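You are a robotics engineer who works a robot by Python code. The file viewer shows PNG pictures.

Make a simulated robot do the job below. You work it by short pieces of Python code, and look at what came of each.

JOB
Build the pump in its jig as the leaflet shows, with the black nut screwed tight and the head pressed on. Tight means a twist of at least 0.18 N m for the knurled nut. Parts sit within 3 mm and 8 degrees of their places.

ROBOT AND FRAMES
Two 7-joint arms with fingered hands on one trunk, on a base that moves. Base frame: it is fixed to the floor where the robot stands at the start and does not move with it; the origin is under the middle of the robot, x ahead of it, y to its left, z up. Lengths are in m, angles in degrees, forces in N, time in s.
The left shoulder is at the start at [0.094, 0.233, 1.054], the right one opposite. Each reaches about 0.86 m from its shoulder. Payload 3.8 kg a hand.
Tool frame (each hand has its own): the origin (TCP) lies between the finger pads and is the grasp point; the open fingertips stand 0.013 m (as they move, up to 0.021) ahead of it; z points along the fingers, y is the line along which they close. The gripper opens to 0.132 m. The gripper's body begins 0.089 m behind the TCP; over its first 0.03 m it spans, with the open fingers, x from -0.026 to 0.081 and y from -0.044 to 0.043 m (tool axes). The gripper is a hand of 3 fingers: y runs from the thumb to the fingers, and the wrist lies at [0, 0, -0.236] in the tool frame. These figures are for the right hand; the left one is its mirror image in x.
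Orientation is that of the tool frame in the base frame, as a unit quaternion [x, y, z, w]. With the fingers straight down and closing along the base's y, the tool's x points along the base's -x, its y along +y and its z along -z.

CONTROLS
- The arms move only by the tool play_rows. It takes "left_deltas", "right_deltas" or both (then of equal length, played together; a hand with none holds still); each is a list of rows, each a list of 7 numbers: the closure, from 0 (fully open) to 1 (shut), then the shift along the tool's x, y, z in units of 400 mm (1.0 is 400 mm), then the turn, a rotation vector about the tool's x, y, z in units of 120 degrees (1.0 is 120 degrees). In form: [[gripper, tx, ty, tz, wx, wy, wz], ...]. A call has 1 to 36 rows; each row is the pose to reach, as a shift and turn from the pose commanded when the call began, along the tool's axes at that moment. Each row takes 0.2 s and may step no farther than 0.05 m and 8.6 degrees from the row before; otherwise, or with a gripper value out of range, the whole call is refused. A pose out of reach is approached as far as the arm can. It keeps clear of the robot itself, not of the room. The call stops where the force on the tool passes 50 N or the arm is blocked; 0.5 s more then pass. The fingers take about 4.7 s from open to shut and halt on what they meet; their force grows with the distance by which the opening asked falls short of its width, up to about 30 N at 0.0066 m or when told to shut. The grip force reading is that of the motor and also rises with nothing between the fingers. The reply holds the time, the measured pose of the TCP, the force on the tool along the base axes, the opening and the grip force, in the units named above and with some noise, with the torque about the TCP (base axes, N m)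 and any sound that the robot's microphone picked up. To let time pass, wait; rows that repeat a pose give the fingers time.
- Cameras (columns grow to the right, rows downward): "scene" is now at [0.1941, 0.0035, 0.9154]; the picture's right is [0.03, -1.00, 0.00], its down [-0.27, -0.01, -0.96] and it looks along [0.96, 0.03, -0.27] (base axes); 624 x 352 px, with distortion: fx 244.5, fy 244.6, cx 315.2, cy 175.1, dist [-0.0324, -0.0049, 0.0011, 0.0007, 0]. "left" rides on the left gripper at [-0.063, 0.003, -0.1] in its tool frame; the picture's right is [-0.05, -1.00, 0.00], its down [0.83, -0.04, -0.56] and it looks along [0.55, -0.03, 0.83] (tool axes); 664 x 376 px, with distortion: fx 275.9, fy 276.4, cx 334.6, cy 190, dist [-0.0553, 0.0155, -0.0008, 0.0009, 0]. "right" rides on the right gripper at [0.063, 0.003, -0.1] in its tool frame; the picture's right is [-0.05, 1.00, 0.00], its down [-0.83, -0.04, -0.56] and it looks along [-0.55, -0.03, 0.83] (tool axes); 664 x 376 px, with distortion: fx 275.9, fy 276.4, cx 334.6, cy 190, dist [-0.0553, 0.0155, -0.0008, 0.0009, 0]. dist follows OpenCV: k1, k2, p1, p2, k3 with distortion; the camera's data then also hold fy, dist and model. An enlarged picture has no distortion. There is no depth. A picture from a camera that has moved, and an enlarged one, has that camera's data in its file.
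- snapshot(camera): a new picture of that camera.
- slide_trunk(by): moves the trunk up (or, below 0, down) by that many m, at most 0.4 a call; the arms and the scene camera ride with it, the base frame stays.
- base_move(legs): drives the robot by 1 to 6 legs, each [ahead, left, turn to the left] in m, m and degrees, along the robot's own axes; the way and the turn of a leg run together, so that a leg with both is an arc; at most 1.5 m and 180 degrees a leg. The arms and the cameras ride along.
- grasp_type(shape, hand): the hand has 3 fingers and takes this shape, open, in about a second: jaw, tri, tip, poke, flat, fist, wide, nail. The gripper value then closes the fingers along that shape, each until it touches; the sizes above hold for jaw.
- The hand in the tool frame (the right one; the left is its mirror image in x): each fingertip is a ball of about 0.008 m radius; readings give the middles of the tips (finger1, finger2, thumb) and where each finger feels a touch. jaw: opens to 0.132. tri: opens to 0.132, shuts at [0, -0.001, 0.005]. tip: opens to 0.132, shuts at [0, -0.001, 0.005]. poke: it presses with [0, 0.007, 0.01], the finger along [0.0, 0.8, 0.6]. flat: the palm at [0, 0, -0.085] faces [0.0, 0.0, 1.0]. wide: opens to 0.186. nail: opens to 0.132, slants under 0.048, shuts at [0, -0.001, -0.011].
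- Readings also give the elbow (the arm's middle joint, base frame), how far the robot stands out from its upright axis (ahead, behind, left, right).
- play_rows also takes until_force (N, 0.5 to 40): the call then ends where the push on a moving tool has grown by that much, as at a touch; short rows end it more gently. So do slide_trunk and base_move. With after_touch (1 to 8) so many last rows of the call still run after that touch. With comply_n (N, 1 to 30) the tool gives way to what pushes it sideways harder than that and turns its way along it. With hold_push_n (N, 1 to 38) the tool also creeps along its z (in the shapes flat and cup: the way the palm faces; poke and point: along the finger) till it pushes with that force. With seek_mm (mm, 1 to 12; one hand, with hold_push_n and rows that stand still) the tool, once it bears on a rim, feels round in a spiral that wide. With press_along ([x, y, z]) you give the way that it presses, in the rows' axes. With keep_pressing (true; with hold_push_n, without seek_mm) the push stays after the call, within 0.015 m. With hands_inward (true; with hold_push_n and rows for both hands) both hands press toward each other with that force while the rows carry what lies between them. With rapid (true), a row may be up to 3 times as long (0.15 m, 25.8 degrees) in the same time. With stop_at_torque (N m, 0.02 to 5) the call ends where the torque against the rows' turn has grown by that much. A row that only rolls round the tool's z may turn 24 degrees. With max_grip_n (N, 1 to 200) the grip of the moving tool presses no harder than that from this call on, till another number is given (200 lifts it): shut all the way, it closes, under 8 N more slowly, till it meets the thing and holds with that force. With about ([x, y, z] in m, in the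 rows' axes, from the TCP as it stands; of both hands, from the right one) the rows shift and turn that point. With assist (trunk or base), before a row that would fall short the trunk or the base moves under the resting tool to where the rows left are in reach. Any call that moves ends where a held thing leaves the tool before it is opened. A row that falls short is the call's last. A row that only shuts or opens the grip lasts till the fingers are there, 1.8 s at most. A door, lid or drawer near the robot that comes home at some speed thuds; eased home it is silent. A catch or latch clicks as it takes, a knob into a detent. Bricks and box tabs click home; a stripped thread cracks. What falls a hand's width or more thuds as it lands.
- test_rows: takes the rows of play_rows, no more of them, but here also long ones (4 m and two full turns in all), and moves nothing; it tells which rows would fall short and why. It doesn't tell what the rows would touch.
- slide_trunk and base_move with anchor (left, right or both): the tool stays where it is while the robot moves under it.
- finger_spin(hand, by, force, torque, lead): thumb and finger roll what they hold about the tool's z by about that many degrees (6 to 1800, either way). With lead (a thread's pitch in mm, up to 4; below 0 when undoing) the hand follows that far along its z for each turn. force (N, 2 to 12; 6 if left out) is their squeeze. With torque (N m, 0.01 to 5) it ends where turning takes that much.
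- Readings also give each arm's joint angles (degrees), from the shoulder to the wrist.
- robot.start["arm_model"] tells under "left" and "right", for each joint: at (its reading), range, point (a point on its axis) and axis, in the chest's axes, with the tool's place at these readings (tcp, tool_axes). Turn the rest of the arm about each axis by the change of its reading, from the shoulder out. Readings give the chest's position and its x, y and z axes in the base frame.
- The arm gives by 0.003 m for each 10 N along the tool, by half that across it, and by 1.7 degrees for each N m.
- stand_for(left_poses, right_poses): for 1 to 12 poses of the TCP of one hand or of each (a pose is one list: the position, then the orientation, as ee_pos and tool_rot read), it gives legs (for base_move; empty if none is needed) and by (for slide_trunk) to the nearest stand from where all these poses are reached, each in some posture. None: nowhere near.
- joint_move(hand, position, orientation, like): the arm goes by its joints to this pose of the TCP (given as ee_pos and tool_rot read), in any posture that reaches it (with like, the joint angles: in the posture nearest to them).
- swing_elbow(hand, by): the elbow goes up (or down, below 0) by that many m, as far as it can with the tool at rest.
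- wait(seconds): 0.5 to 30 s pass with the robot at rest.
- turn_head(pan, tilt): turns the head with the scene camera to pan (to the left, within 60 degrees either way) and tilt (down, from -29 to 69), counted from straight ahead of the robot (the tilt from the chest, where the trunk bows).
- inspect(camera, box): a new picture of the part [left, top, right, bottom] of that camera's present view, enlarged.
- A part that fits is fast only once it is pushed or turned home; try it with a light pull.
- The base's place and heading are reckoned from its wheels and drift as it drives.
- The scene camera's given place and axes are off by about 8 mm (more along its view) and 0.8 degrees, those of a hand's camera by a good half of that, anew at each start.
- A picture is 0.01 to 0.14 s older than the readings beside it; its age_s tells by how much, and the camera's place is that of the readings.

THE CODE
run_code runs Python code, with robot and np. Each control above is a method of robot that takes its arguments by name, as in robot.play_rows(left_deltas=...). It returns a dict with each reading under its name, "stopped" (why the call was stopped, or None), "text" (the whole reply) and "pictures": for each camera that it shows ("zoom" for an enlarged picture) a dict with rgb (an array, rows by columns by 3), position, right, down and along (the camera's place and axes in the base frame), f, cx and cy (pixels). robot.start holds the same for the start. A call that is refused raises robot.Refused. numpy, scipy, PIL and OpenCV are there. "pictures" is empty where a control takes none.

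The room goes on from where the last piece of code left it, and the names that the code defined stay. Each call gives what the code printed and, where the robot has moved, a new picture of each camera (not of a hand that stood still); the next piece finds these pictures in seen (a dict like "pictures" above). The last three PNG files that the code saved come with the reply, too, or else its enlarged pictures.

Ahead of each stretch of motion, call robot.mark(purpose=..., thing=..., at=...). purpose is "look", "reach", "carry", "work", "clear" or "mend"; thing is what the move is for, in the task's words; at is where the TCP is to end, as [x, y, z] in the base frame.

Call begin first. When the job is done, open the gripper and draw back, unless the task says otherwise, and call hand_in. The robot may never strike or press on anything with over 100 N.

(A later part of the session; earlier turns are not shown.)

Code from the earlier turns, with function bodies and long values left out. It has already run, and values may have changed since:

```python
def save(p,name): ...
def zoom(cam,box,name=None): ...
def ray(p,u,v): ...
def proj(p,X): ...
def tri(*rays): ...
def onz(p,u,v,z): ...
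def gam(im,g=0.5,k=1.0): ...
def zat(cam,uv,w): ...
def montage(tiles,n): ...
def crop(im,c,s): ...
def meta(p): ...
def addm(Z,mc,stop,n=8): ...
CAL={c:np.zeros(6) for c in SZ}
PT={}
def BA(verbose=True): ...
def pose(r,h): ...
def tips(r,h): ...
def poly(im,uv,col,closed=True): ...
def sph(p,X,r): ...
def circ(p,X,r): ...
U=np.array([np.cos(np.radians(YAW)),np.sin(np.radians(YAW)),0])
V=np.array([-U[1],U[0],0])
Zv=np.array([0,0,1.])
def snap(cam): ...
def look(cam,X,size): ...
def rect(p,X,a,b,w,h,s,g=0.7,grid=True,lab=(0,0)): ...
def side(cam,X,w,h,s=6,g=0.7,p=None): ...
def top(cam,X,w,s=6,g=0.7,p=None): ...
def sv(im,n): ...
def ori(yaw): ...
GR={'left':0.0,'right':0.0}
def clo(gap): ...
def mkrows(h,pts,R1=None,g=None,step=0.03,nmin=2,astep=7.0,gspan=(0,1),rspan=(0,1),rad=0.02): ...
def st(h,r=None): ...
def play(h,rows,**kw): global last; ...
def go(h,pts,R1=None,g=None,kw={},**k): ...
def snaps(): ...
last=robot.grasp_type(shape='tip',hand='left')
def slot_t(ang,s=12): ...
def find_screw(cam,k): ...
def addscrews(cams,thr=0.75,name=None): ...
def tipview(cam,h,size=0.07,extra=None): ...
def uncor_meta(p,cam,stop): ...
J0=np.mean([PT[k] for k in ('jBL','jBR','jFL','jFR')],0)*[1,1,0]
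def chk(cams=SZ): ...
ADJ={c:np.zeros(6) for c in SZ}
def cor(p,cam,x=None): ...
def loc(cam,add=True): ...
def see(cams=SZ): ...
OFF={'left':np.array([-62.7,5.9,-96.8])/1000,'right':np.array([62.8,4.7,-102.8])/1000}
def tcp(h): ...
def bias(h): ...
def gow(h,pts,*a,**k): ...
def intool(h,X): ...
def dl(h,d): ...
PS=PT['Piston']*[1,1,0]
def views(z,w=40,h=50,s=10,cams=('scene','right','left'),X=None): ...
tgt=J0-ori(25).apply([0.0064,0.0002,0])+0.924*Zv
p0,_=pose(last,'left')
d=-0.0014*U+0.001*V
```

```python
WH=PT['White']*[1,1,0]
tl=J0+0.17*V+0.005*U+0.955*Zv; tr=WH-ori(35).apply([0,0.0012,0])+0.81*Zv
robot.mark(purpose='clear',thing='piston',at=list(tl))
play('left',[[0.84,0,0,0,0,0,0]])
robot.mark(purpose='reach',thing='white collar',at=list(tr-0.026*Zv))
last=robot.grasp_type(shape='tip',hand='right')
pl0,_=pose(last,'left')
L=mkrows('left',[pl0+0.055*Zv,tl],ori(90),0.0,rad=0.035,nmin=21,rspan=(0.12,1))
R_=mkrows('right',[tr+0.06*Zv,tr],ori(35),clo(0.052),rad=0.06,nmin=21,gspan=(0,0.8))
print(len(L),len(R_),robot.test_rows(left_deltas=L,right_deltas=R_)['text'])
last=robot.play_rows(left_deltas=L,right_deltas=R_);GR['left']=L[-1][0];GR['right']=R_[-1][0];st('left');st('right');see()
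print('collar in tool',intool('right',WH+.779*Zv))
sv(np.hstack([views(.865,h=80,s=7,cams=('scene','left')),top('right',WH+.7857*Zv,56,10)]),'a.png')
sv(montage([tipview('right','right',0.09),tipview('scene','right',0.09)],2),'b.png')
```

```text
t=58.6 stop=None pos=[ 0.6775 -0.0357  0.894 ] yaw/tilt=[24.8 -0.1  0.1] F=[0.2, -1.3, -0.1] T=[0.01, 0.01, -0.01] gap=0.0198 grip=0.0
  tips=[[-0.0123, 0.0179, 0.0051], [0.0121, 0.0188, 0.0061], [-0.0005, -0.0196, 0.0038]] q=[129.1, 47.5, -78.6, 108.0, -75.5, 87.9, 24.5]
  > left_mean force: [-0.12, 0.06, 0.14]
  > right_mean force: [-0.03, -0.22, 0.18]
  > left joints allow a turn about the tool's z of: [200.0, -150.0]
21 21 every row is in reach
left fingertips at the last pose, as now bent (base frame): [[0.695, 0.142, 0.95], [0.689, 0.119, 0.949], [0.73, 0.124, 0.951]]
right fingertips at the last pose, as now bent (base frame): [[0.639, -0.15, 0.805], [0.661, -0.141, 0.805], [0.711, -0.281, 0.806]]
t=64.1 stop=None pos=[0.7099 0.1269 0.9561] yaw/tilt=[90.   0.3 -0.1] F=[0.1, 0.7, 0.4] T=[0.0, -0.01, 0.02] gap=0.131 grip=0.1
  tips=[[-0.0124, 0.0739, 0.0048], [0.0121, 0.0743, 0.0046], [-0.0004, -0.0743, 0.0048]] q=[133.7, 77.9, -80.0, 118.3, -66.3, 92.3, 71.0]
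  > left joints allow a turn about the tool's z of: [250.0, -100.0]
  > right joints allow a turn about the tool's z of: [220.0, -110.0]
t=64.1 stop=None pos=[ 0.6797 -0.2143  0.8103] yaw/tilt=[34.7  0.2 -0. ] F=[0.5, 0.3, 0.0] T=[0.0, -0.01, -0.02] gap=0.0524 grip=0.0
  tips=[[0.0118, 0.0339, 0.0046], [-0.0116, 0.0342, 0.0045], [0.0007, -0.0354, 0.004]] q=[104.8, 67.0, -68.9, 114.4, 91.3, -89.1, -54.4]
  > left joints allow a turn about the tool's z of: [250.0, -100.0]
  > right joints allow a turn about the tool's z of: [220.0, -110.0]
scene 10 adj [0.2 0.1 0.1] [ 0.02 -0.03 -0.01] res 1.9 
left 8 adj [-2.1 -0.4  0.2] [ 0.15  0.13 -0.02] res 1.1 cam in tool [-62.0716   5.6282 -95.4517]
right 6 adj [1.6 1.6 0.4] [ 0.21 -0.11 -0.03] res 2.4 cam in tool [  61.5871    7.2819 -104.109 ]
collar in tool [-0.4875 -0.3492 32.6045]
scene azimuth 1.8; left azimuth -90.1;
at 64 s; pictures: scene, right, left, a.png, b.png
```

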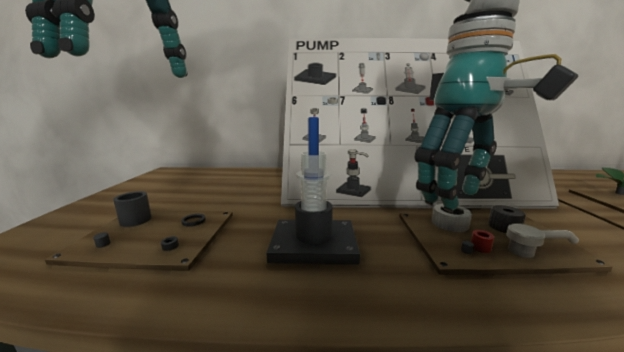

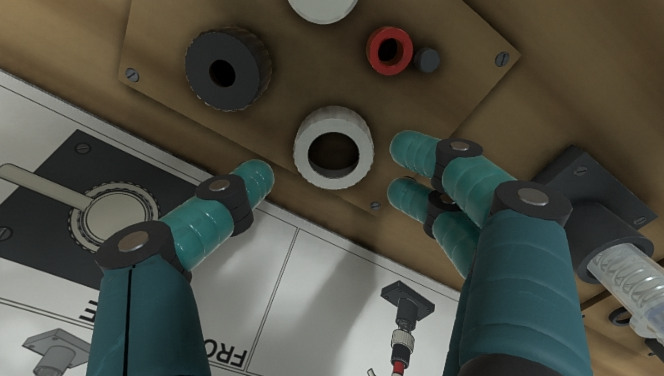

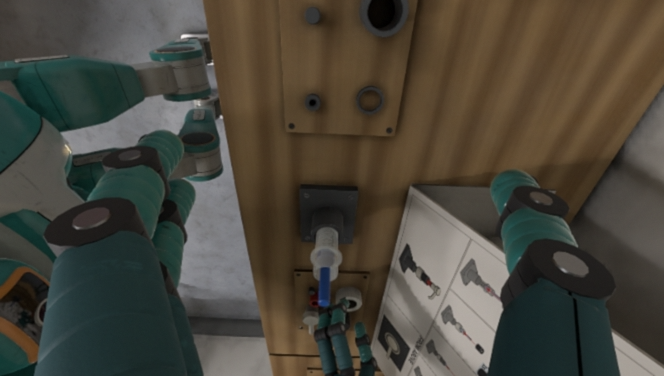

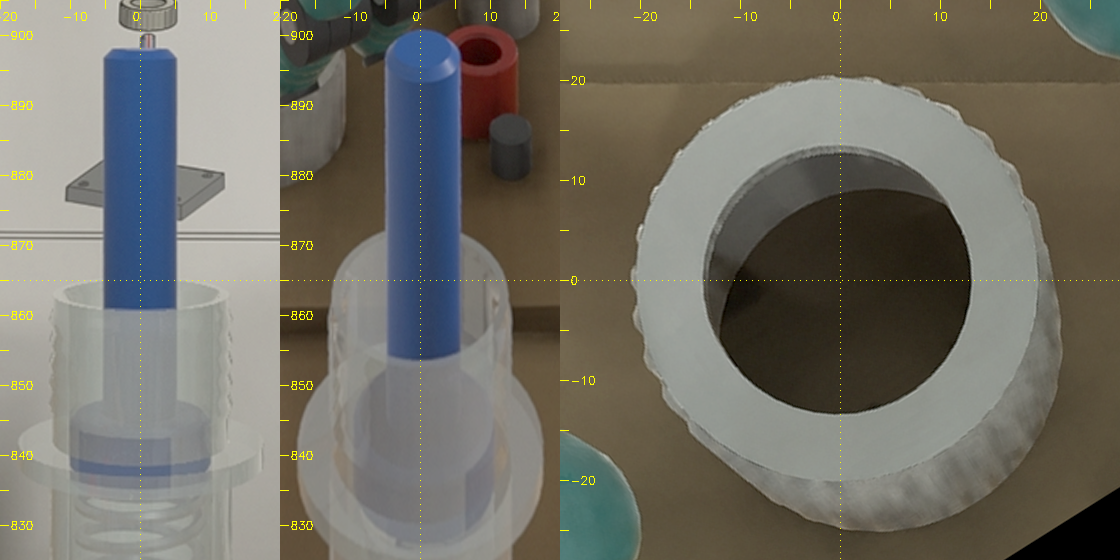

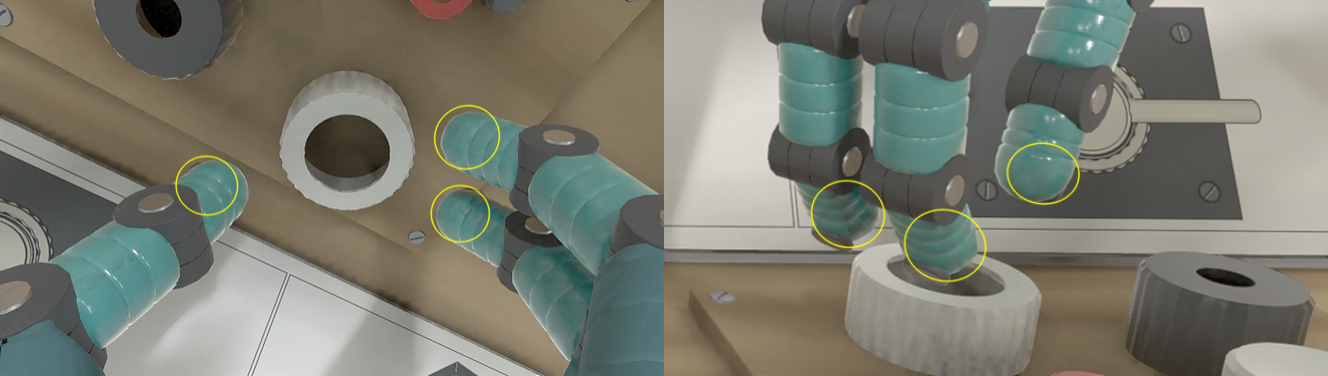

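```python
OFF['right']=np.array([62.2,5.4,-103.3])/1000
tgt=WH-ori(35).apply([0,0.0012,0])+0.7845*Zv
rows=mkrows('right',[tgt+bias('right')],None,clo(0.048),step=0.012); rows+=[[1.0]+rows[-1][1:]]
play('right',rows,max_grip_n=10);see(['right','scene'])
print('collar in tool',intool('right',WH+.7857*Zv))
sv(np.hstack([side('scene',WH+.785*Zv,70,50,10),top('right',WH+.7857*Zv,50,10)]),'a.png')
```

```text
t=66.5 stop=None pos=[ 0.6818 -0.2136  0.7847] yaw/tilt=[34.7  0.1 -0.1] F=[0.4, 0.2, -0.3] T=[0.0, 0.01, -0.02] gap=0.0363 grip=9.6
  tips=[[0.0125, 0.0255, 0.0051], [-0.0122, 0.0266, 0.0051], [-0.0002, -0.0261, 0.0024]] q=[102.2, 65.9, -70.1, 113.7, 88.1, -87.0, -54.6]
  > right_touch: [[0.009, 0.0215, 0.0049], [-0.0082, 0.0202, 0.0054], [0.0016, -0.0192, 0.0043]]
  > right joints allow a turn about the tool's z of: [220.0, -110.0]
right 4 adj [2.2 3.2 0.3] [ 0.28 -0.32 -0.02] res 8.9 cam in tool [  61.414     7.0151 -103.6319]
scene 10 adj [0.2 0.1 0. ] [ 0.02 -0.03 -0.01] res 2.0 
collar in tool [ 1.4136  0.8572 -0.6704]
at 67 s; pictures: scene, right, a.png
```

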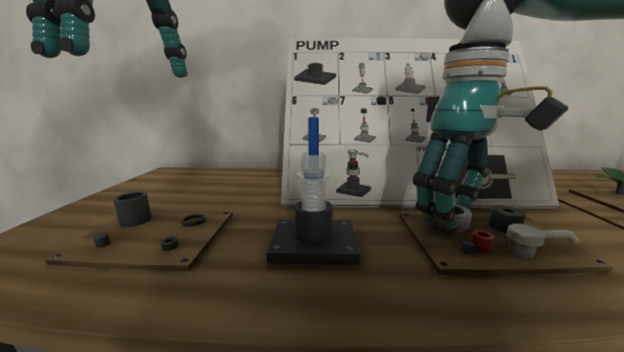

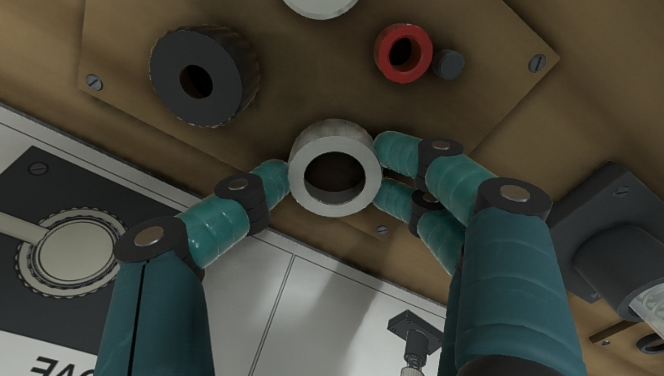

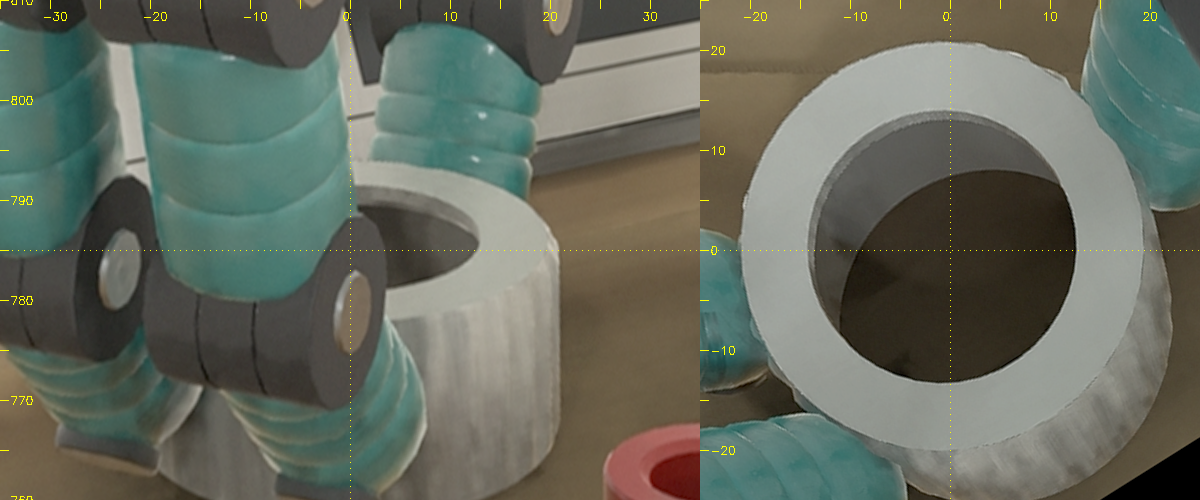

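```python
p0=tcp('right'); tgt=J0-0.0003*U-ori(35).apply([0.0006,0.0013,0])+0.8685*Zv
robot.mark(purpose='carry',thing='white collar',at=list(tgt-0.025*Zv))
b=bias('right')
rows=mkrows('right',[p0*[1,1,0]+0.945*Zv+b,tgt*[1,1,0]+0.95*Zv+b,tgt*[1,1,0]+0.886*Zv+b],ori(34.8),step=0.03,rad=0.045)
print(robot.test_rows(right_deltas=rows)['text'])
R0=pose(last,'right')[1]
for r_ in rows: X=p0+R0.apply(np.array(r_[1:4])*.4); print(round(np.linalg.norm((X-J0)[:2]),3),round(X[2],3),end=' | ')
```

```text
every row is in reach
right fingertips at the last pose, as now bent (base frame): [[0.651, -0.022, 0.88], [0.673, -0.012, 0.88], [0.683, -0.065, 0.882]]
0.174 0.788 | 0.174 0.796 | 0.174 0.809 | 0.174 0.827 | 0.174 0.848 | 0.174 0.871 | 0.174 0.897 | 0.169 0.924 | 0.148 0.943 | 0.12 0.947 | 0.091 0.947 | 0.064 0.948 | 0.038 0.949 | 0.015 0.943 | 0.002 0.928 | 0.001 0.91 | 0.001 0.897 | 0.001 0.889 | 0.001 0.886 |
at 67 s; pictures: scene
```

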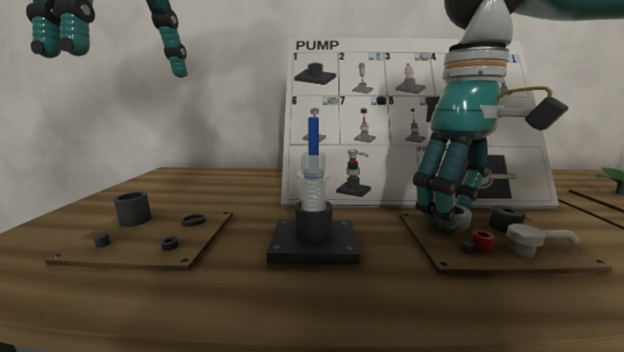

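```python
def arc(a,b,h1,h2,n=30):
    a=np.array(a);b=np.array(b);c=a+h1*Zv;d=b+h2*Zv
    return [(1-t)**3*a+3*t*(1-t)**2*c+3*t*t*(1-t)*d+t**3*b for t in np.linspace(0,1,n)[1:]]
T0=tgt*[1,1,0]
gow('right',arc(p0,T0+0.922*Zv,0.14,0.06)+[T0+0.886*Zv],ori(34.8),step=0.028);see()
print('jig in tool',intool('right',J0+.863*Zv))
sv(np.hstack([views(.872,w=56,h=70,s=8,cams=('scene','left')),np.vstack([top('right',J0+.863*Zv,35,8),top('right',J0+(tcp('right')[2]+.0007)*Zv,35,8)])]),'a.png')
```

```text
t=70.2 stop=None pos=[ 0.6728 -0.041   0.8837] yaw/tilt=[35.2 -0.   0.4] F=[-1.2, -0.9, -0.6] T=[0.02, 0.0, 0.02] gap=0.036 grip=10.2
  tips=[[0.0125, 0.0255, 0.0051], [-0.0118, 0.0256, 0.0058], [-0.0005, -0.0262, 0.0039]] q=[120.9, 42.3, -69.0, 106.7, 98.4, -95.0, -34.3]
  > right_touch: [[0.0092, 0.021, 0.0049], [-0.009, 0.0202, 0.0051], [0.0004, -0.0204, 0.0034]]
  > right joints allow a turn about the tool's z of: [210.0, -130.0]
scene 10 adj [0.3 0.1 0.1] [ 0.01 -0.04 -0.  ] res 2.0 
left 7 adj [-1.6 -1.   0.3] [ 0.06  0.05 -0.06] res 1.1 cam in tool [-62.5505   4.9206 -95.1231]
right 6 adj [1.  1.9 0.9] [ 0.05 -0.17 -0.12] res 1.6 cam in tool [  63.1339    6.1936 -104.5305]
jig in tool [-1.9931  1.3193 21.9458]
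scene azimuth 1.8; left azimuth -90.3;
at 70 s; pictures: scene, right, a.png
```

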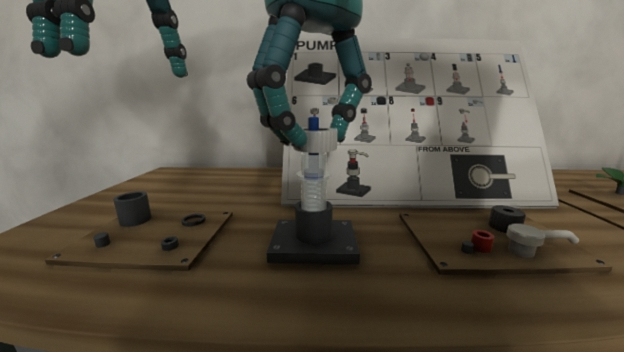

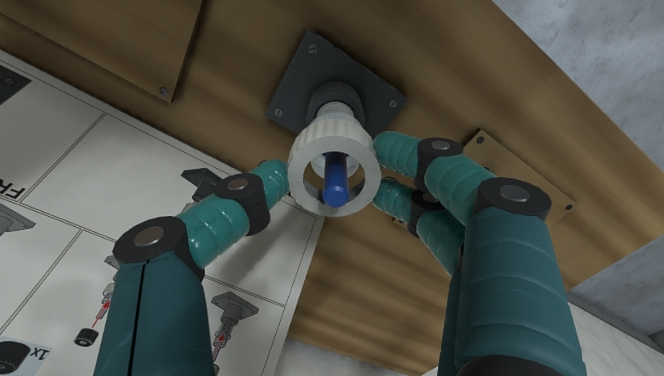

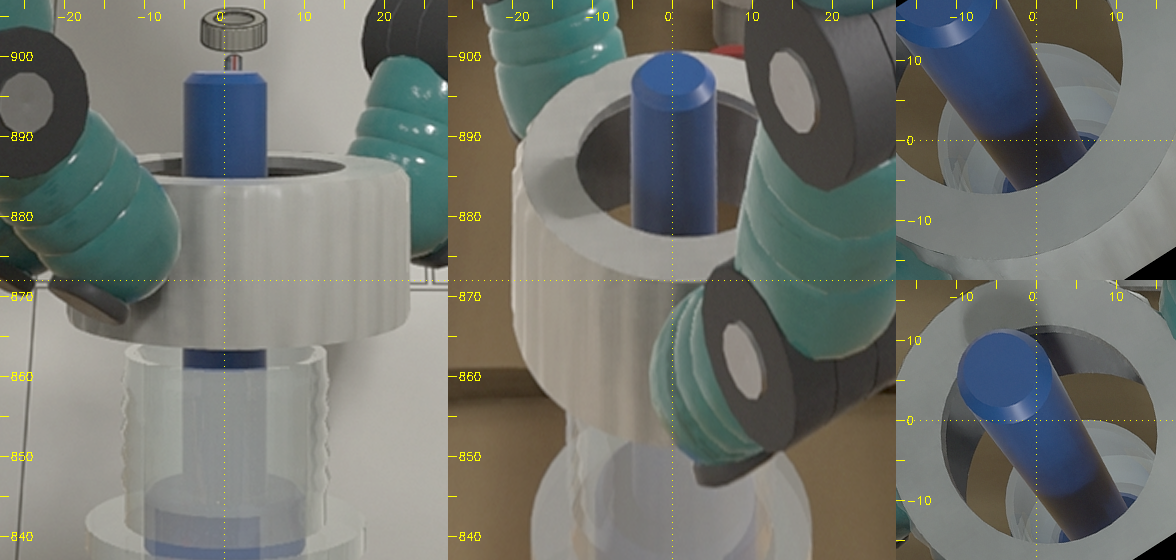

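```python
p0,_=pose(last,'right'); d=0.0013*U+0.0015*V
go('right',[p0+d-0.008*Zv,p0+d-0.044*Zv],step=0.006,rad=0.003,kw=dict(until_force=3.0));see()
print('jig in tool',intool('right',J0+.863*Zv))
sv(np.hstack([views(.855,w=56,h=70,s=8,cams=('scene','left')),top('right',J0+(tcp('right')[2]+.001)*Zv,35,16)]),'a.png')
```

```text
t=73.3 stop=stopped in row 12 (right hand): the force on the tool changed by as much as was asked; the commanded pose now lies on the row's line, as far along as the tool got pos=[ 0.6744 -0.0399  0.8422] yaw/tilt=[35.2  0.1  0.4] F=[0.1, 0.2, 1.8] T=[0.0, 0.01, -0.01] gap=0.0359 grip=10.4
  tips=[[0.0125, 0.0255, 0.0051], [-0.0118, 0.0256, 0.0058], [-0.0005, -0.0262, 0.0039]] q=[116.8, 41.3, -71.4, 107.5, 93.6, -92.2, -34.2]
  > right_touch: [[0.0092, 0.02, 0.005], [-0.009, 0.0197, 0.005], [0.0015, -0.0197, 0.0043]]
  > right joints allow a turn about the tool's z of: [210.0, -130.0]
  > stopped in row 12 (right hand): the force on the tool changed by as much as was asked; the commanded pose now lies on the row's line, as far along as the tool got
scene 10 adj [0.1 0.  0.1] [ 0.   -0.02 -0.01] res 1.8 
left 6 adj [-1.5 -0.6  0. ] [ 0.12  0.04 -0.07] res 1.1 cam in tool [-62.3749   5.1058 -95.614 ]
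right 7 adj [-0.1  1.3  0.6] [ 0.25 -0.19 -0.09] res 1.3 cam in tool [  62.9255    6.0382 -104.1691]
jig in tool [  0.0252   1.4121 -19.9168]
scene azimuth 1.8; left azimuth -90.3;
at 73 s; pictures: scene, right, a.png
```

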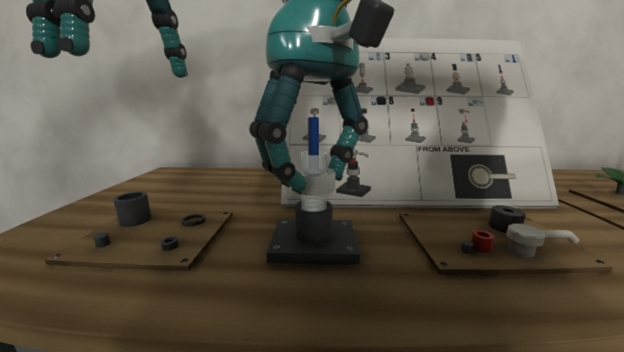

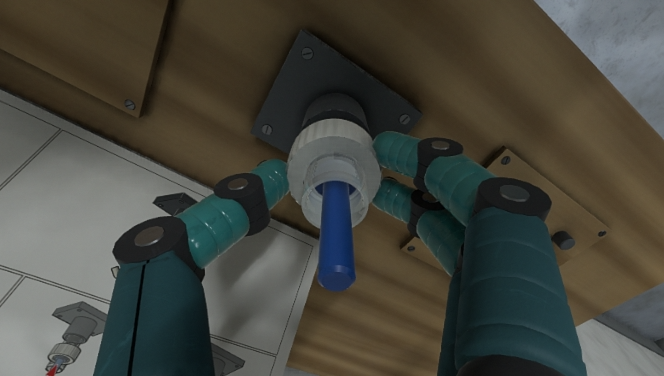

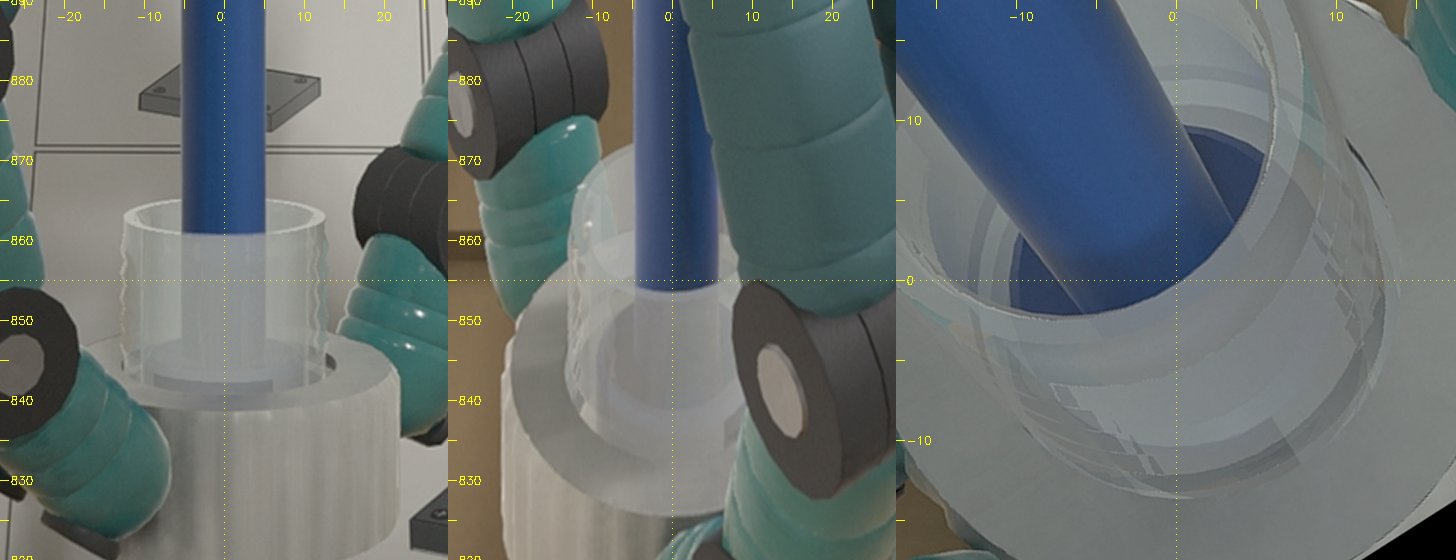

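```python
CAL['right']=CAL['right']+np.r_[0.001,0.0017,0.0006,np.radians([0.2,-0.2,-0.08])];ADJ['right']*=0;see(['right'])
robot.mark(purpose='clear',thing='white collar',at=list(J0+0.92*Zv))
p0=tcp('right');b=bias('right')
NU=PT['Black']*[1,1,0]; tgt=NU-ori(5).apply([0.0003,0.0014,0])+0.812*Zv
play('right',[[clo(0.048),0,0,0,0,0,0]]);see(['right'])
robot.mark(purpose='reach',thing='black nut',at=list(tgt-0.0255*Zv))
a=p0*[1,1,0]+0.91*Zv
gow('right',[a]+arc(a,tgt,0.06,0.10),ori(5),clo(0.044),step=0.033,rspan=(0.25,0.9),gspan=(0.6,0.9));see()
print('nut in tool',intool('right',NU+.79*Zv))
sv(np.hstack([views(.865,w=50,h=80,s=7,cams=('scene','left')),top('right',NU+.79*Zv,56,10)]),'a.png')
```

```text
right 7 adj [-1.2 -0.3  0. ] [0.1  0.04 0.  ] res 1.9 cam in tool [  62.7773    5.9388 -104.2008]
t=74.3 stop=None pos=[ 0.6744 -0.0399  0.8419] yaw/tilt=[35.2  0.   0.2] F=[0.5, -0.1, -0.7] T=[0.02, -0.02, 0.02] gap=0.0474 grip=0.1
  tips=[[0.0116, 0.0318, 0.0061], [-0.0122, 0.0312, 0.005], [-0.0001, -0.0329, 0.0036]] q=[116.8, 41.2, -71.5, 107.5, 93.5, -92.2, -34.2]
  > left_mean force: [-0.11, -0.12, -0.05]
  > right_mean force: [0.09, -0.01, 0.68]
  > right joints allow a turn about the tool's z of: [210.0, -130.0]
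right 7 adj [-1.1 -0.3 -0.1] [ 0.1   0.02 -0.01] res 1.7 cam in tool [  62.9153    5.6308 -104.1425]
t=78.0 stop=None pos=[ 0.6587 -0.2723  0.8132] yaw/tilt=[ 4.9  0.  -0. ] F=[0.2, -0.6, 0.5] T=[-0.02, -0.03, 0.0] gap=0.0449 grip=0.0
  tips=[[0.0115, 0.0297, 0.0057], [-0.0122, 0.0294, 0.0056], [-0.0004, -0.0311, 0.0039]] q=[100.9, 77.8, -67.0, 118.2, 92.6, -87.1, -31.7]
  > right joints allow a turn about the tool's z of: [200.0, -140.0]
scene 10 adj [0.1 0.  0. ] [ 0.01 -0.03 -0.01] res 2.1 
left 8 adj [-2.  -0.4  0.2] [ 0.15  0.11 -0.03] res 1.1 cam in tool [-62.1485   5.2552 -95.468 ]
right too few screws 0
nut in tool [-0.3365  2.1657 21.3159]
scene azimuth 1.8; left azimuth -90.2;
at 78 s; pictures: scene, right, a.png
```

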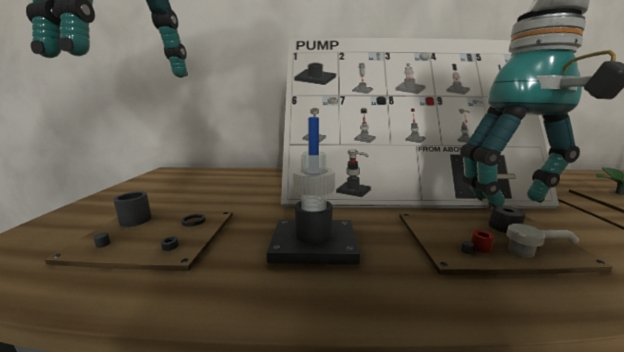

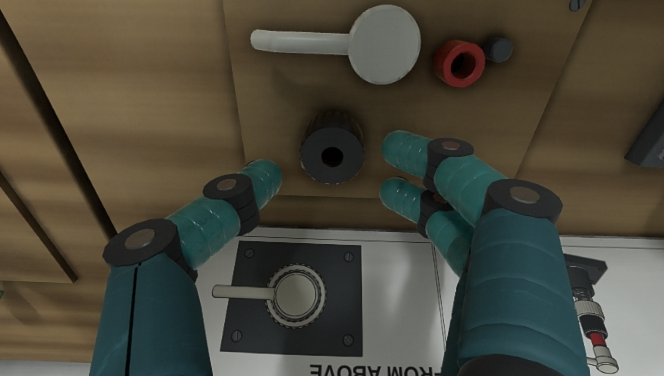

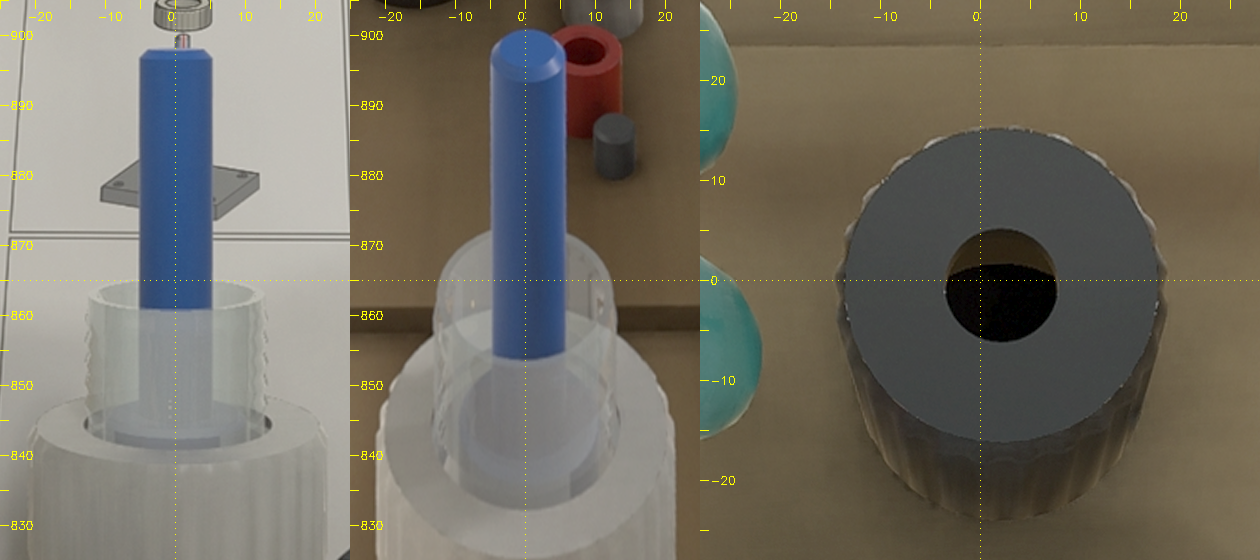

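```python
X=NU-0.0021*V+0.0001*U
tgt=X-ori(5).apply([0.0004,0.0014,0])+(0.7862-0.0012)*Zv
rows=mkrows('right',[tgt+bias('right')],None,clo(0.039),step=0.012); rows+=[[1.0]+rows[-1][1:]]
play('right',rows,max_grip_n=12);see(['right','scene'])
print('nut in tool',intool('right',NU+.79*Zv))
sv(np.hstack([side('scene',NU+.785*Zv,70,50,10),top('right',NU+.79*Zv,50,10)]),'a.png')
p=look('scene',J0+.855*Zv,0.035);sv(side('scene',J0+.855*Zv,36,30,24,g=1,p=p),'b.png')
```

```text
t=80.3 stop=None pos=[ 0.6592 -0.2745  0.7862] yaw/tilt=[ 4.9  0.  -0. ] F=[0.4, -0.2, -0.2] T=[0.0, -0.02, 0.01] gap=0.0272 grip=12.4
  tips=[[0.0119, 0.02, 0.0043], [-0.012, 0.0199, 0.0047], [0.0001, -0.0227, 0.0043]] q=[99.5, 77.3, -70.0, 117.8, 89.8, -83.7, -31.9]
  > right_touch: [[0.0095, 0.0156, 0.0051], [-0.0095, 0.0152, 0.0044], [0.0002, -0.0154, 0.0043]]
  > right joints allow a turn about the tool's z of: [200.0, -140.0]
right too few screws 0
scene 10 adj [0.1 0.1 0.1] [ 0.01 -0.02 -0.01] res 2.3 
nut in tool [ 0.1466  2.9188 -4.0859]
at 80 s; pictures: scene, right, a.png, b.png
```

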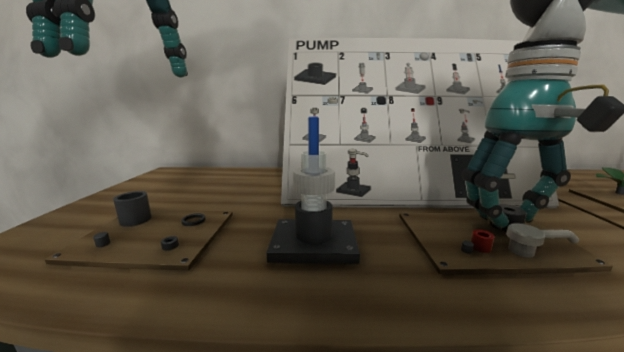

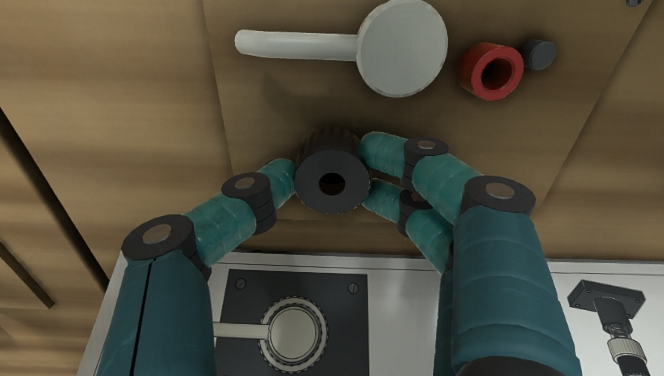

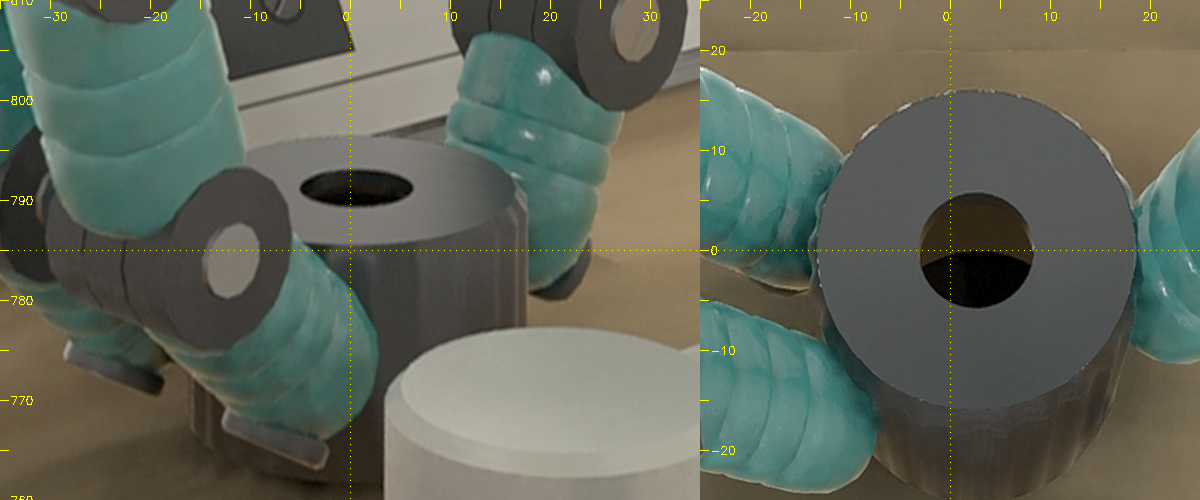

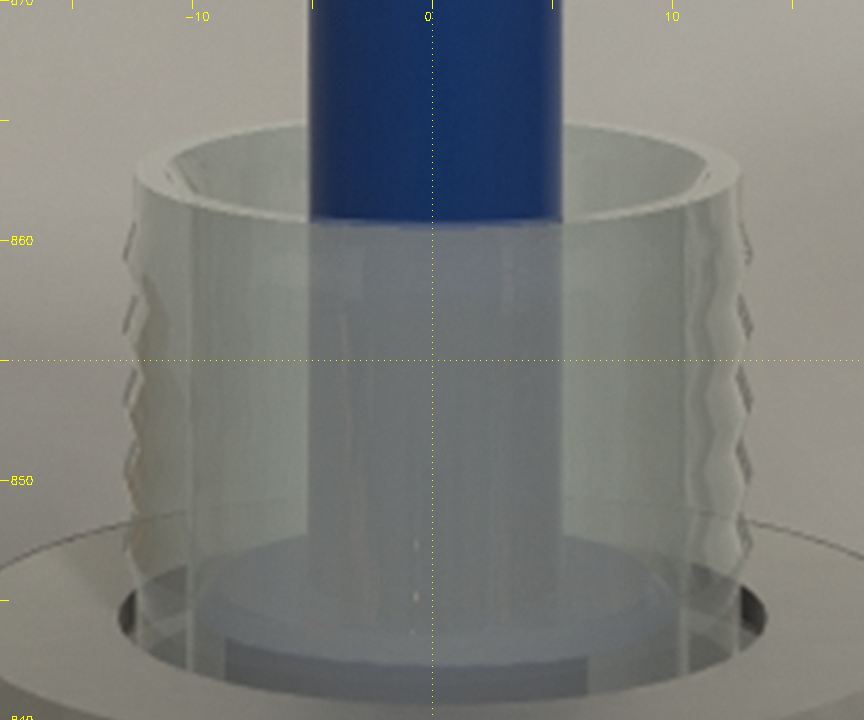

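```python
p0=tcp('right')+0.002*V; AX=J0-0.0003*U-0.0002*V
T0=AX-ori(140).apply([0.0004,0.0005,0])
robot.mark(purpose='carry',thing='black nut',at=list(T0+0.872*Zv))
b=pose(last,'right')[0]-p0
rows=mkrows('right',[x+b for x in arc(p0,T0+0.924*Zv,0.14,0.06)+[T0+0.907*Zv]],ori(140),step=0.028,astep=8.4,rspan=(0.06,0.92))
print(len(rows),robot.test_rows(right_deltas=rows)['text'])
play('right',rows);see()
print('jig in tool',intool('right',AX+.898*Zv))
sv(np.hstack([views(.89,w=56,h=70,s=8,cams=('scene','left')),top('right',J0+(tcp('right')[2]+.005)*Zv,35,16)]),'a.png')
```

```text
29 every row is in reach
right fingertips at the last pose, as now bent (base frame): [[0.665, -0.062, 0.902], [0.65, -0.043, 0.902], [0.691, -0.025, 0.903]]
t=86.3 stop=None pos=[ 0.6722 -0.039   0.907 ] yaw/tilt=[140.1   0.   -0. ] F=[0.1, -0.3, 0.0] T=[0.03, 0.0, 0.03] gap=0.0272 grip=12.0
  tips=[[0.0119, 0.02, 0.0043], [-0.012, 0.0199, 0.0047], [0.0001, -0.0227, 0.0043]] q=[120.6, 41.0, -64.7, 105.3, 98.9, -99.6, -138.9]
  > right_touch: [[0.009, 0.0147, 0.0052], [-0.0094, 0.015, 0.0046], [0.0, -0.0164, 0.0038]]
  > right joints allow a turn about the tool's z of: [330.0, -30.0]
scene 11 adj [0.1 0.1 0.1] [ 0.01 -0.03 -0.01] res 1.7 
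left 8 adj [-2.  -0.4  0.2] [ 0.15  0.11 -0.03] res 1.2 cam in tool [-62.1669   5.2495 -95.5878]
right 6 adj [ 0.   0.7 -0.6] [-0.01  0.02  0.05] res 0.5 cam in tool [  62.2151    5.3437 -104.057 ]
jig in tool [-0.0512 -0.453   9.757 ]
scene azimuth 1.8; left azimuth -90.2;
at 86 s; pictures: scene, right, a.png
```

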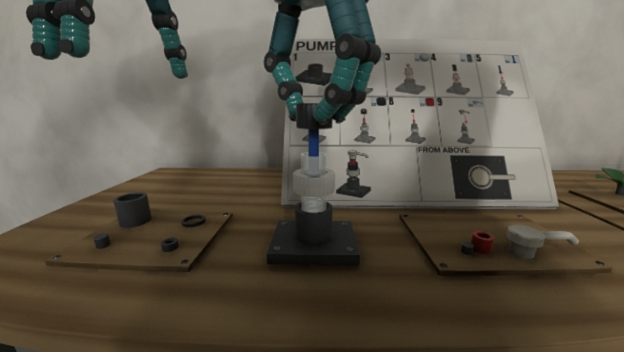

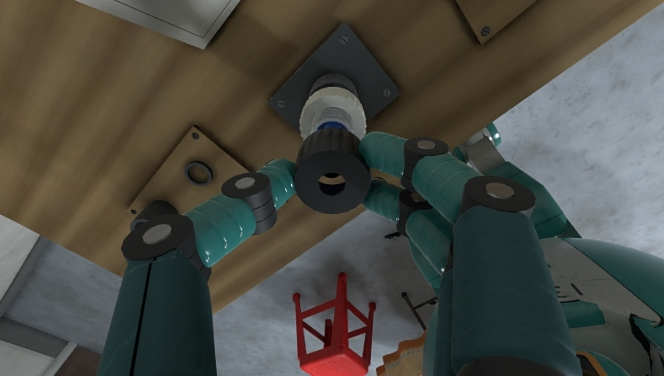

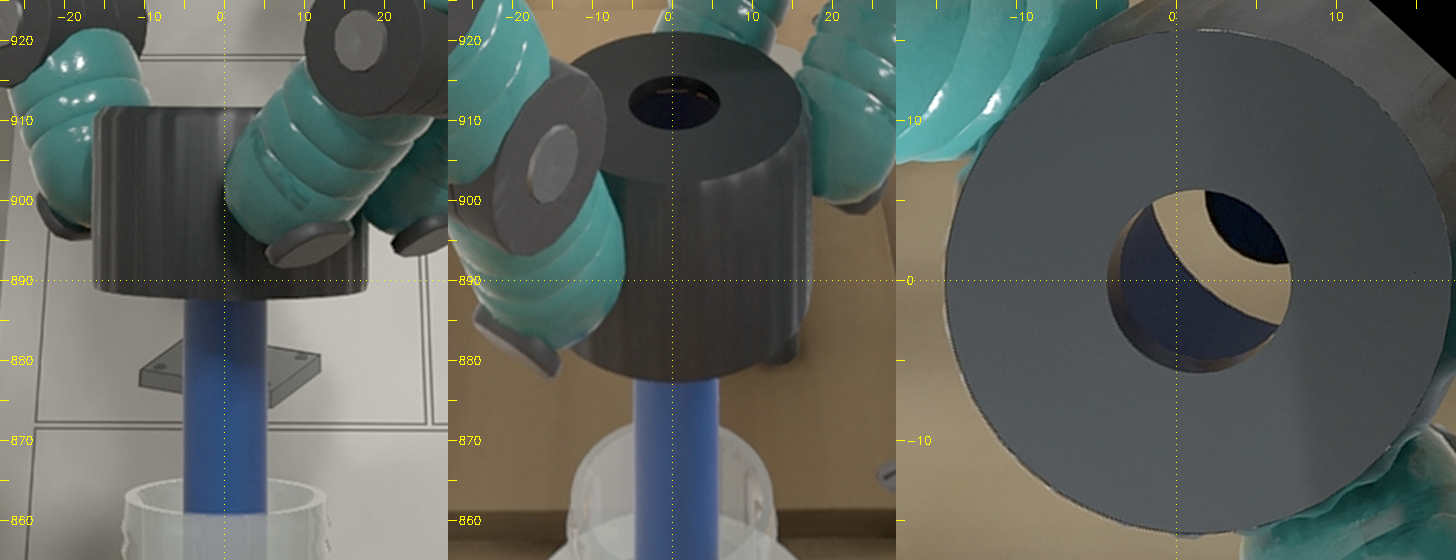

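```python
p0,_=pose(last,'right'); d=-0.0002*U+0.0007*V
go('right',[p0+d-0.006*Zv,p0+d-0.042*Zv],step=0.006,rad=0.003,kw=dict(until_force=3.0));see()
print('axis in tool',intool('right',AX+.863*Zv))
def nutview(n='a.png'): sv(np.hstack([views(.868,w=56,h=70,s=8,cams=('scene','left')),top('right',J0+(tcp('right')[2]+.004)*Zv,35,16)]),n)
nutview()
```

```text
t=88.9 stop=stopped in row 10 (right hand): the force on the tool changed by as much as was asked; the commanded pose now lies on the row's line, as far along as the tool got pos=[ 0.6723 -0.0396  0.8702] yaw/tilt=[140.   0.  -0.] F=[-0.2, -0.5, 1.1] T=[-0.02, -0.05, -0.01] gap=0.0273 grip=11.7
  tips=[[0.0119, 0.02, 0.0043], [-0.012, 0.0199, 0.0047], [0.0001, -0.0227, 0.0043]] q=[118.0, 40.9, -67.8, 106.8, 95.6, -96.1, -138.7]
  > right_touch: [[0.0092, 0.0157, 0.0058], [-0.0091, 0.0151, 0.005], [-0.0002, -0.0163, 0.0042]]
  > right joints allow a turn about the tool's z of: [310.0, -30.0]
  > stopped in row 10 (right hand): the force on the tool changed by as much as was asked; the commanded pose now lies on the row's line, as far along as the tool got
scene 11 adj [ 0.2 -0.   0.1] [-0.   -0.03 -0.  ] res 1.9 
left 8 adj [-2.  -0.6  0.2] [ 0.13  0.13 -0.03] res 1.4 cam in tool [-62.2364   5.5926 -95.4233]
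right 6 adj [-0.4  1.2 -1.3] [0.01 0.2  0.13] res 1.1 cam in tool [  61.8806    4.7098 -105.0589]
axis in tool [-0.2452 -0.122   8.9589]
scene azimuth 1.8; left azimuth -90.2;
at 89 s; pictures: scene, right, a.png
```

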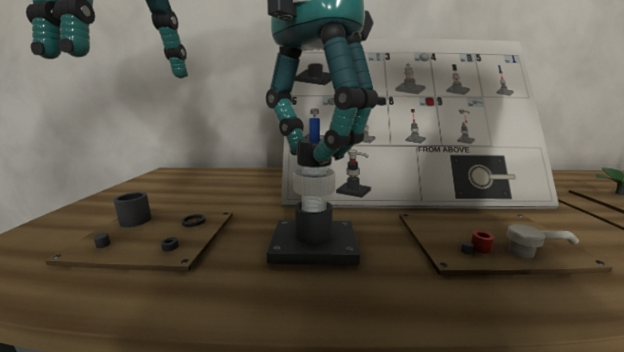

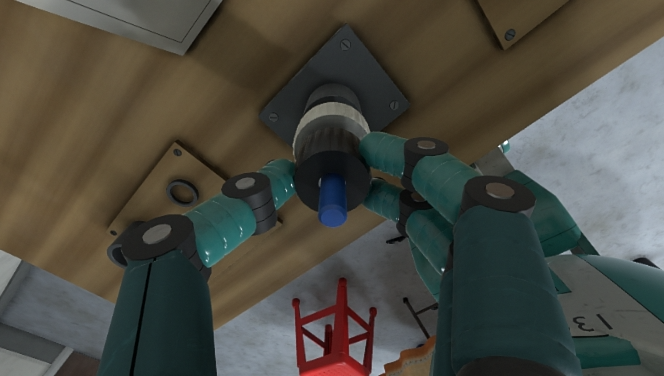

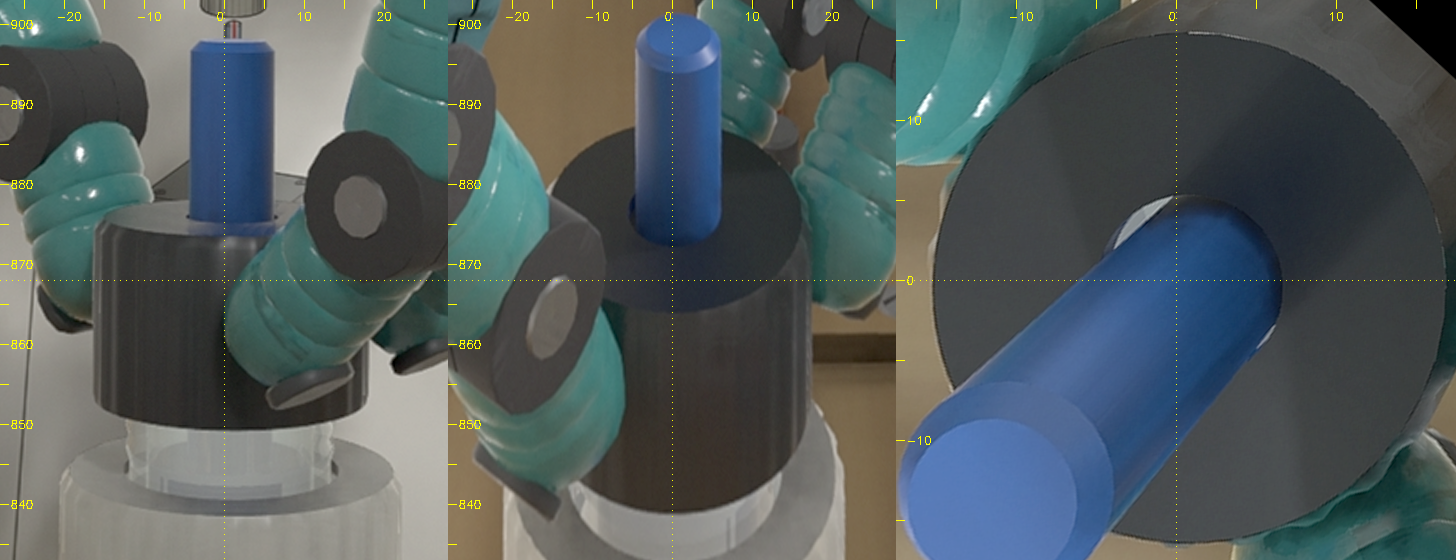

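```python
robot.mark(purpose='work',thing='black nut',at=list(AX+0.863*Zv))
def roll(deg,g,step=22.0,dz=0,d=(0,0)):
    n=int(np.ceil(abs(deg)/step))+1; w=np.ones(n); w[0]=w[-1]=0.5; e=np.cumsum(w)/w.sum()
    return [[float(g),float(d[0]*t/.4),float(d[1]*t/.4),float(dz*t/.4),0,0,float(deg*t/120)] for t in e]
play('right',roll(296,1.0),hold_push_n=3,stop_at_torque=0.15);see()
print('axis in tool',intool('right',AX+.863*Zv));nutview()
```

```text
t=92.6 stop=None pos=[ 0.672  -0.0396  0.8687] yaw/tilt=[-155.8   -0.    -0.2] F=[0.2, 0.4, 0.6] T=[0.03, 0.03, 0.06] gap=0.0273 grip=12.1
  tips=[[0.0119, 0.02, 0.0043], [-0.012, 0.0199, 0.0047], [0.0001, -0.0227, 0.0043]] q=[120.5, 41.6, -71.4, 106.9, 97.2, -93.2, 157.0]
  > right_touch: [[0.0088, 0.0145, 0.0051], [-0.0094, 0.0149, 0.005], [0.0007, -0.0161, 0.0043]]
  > right joints allow a turn about the tool's z of: [10.0, -330.0]
scene 11 adj [ 0.2 -0.   0.1] [-0.   -0.04  0.  ] res 1.9 
left 7 adj [-1.9 -0.6  0.2] [ 0.11  0.09 -0.06] res 1.0 cam in tool [-62.2794   5.4554 -95.3867]
right 6 adj [0.5 0.4 0. ] [ 0.09 -0.04  0.04] res 2.3 cam in tool [  62.9597    4.7791 -103.8415]
axis in tool [ 0.0189 -0.1945  6.2379]
scene azimuth 1.8; left azimuth -90.2;
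at 93 s; pictures: scene, right, a.png
```

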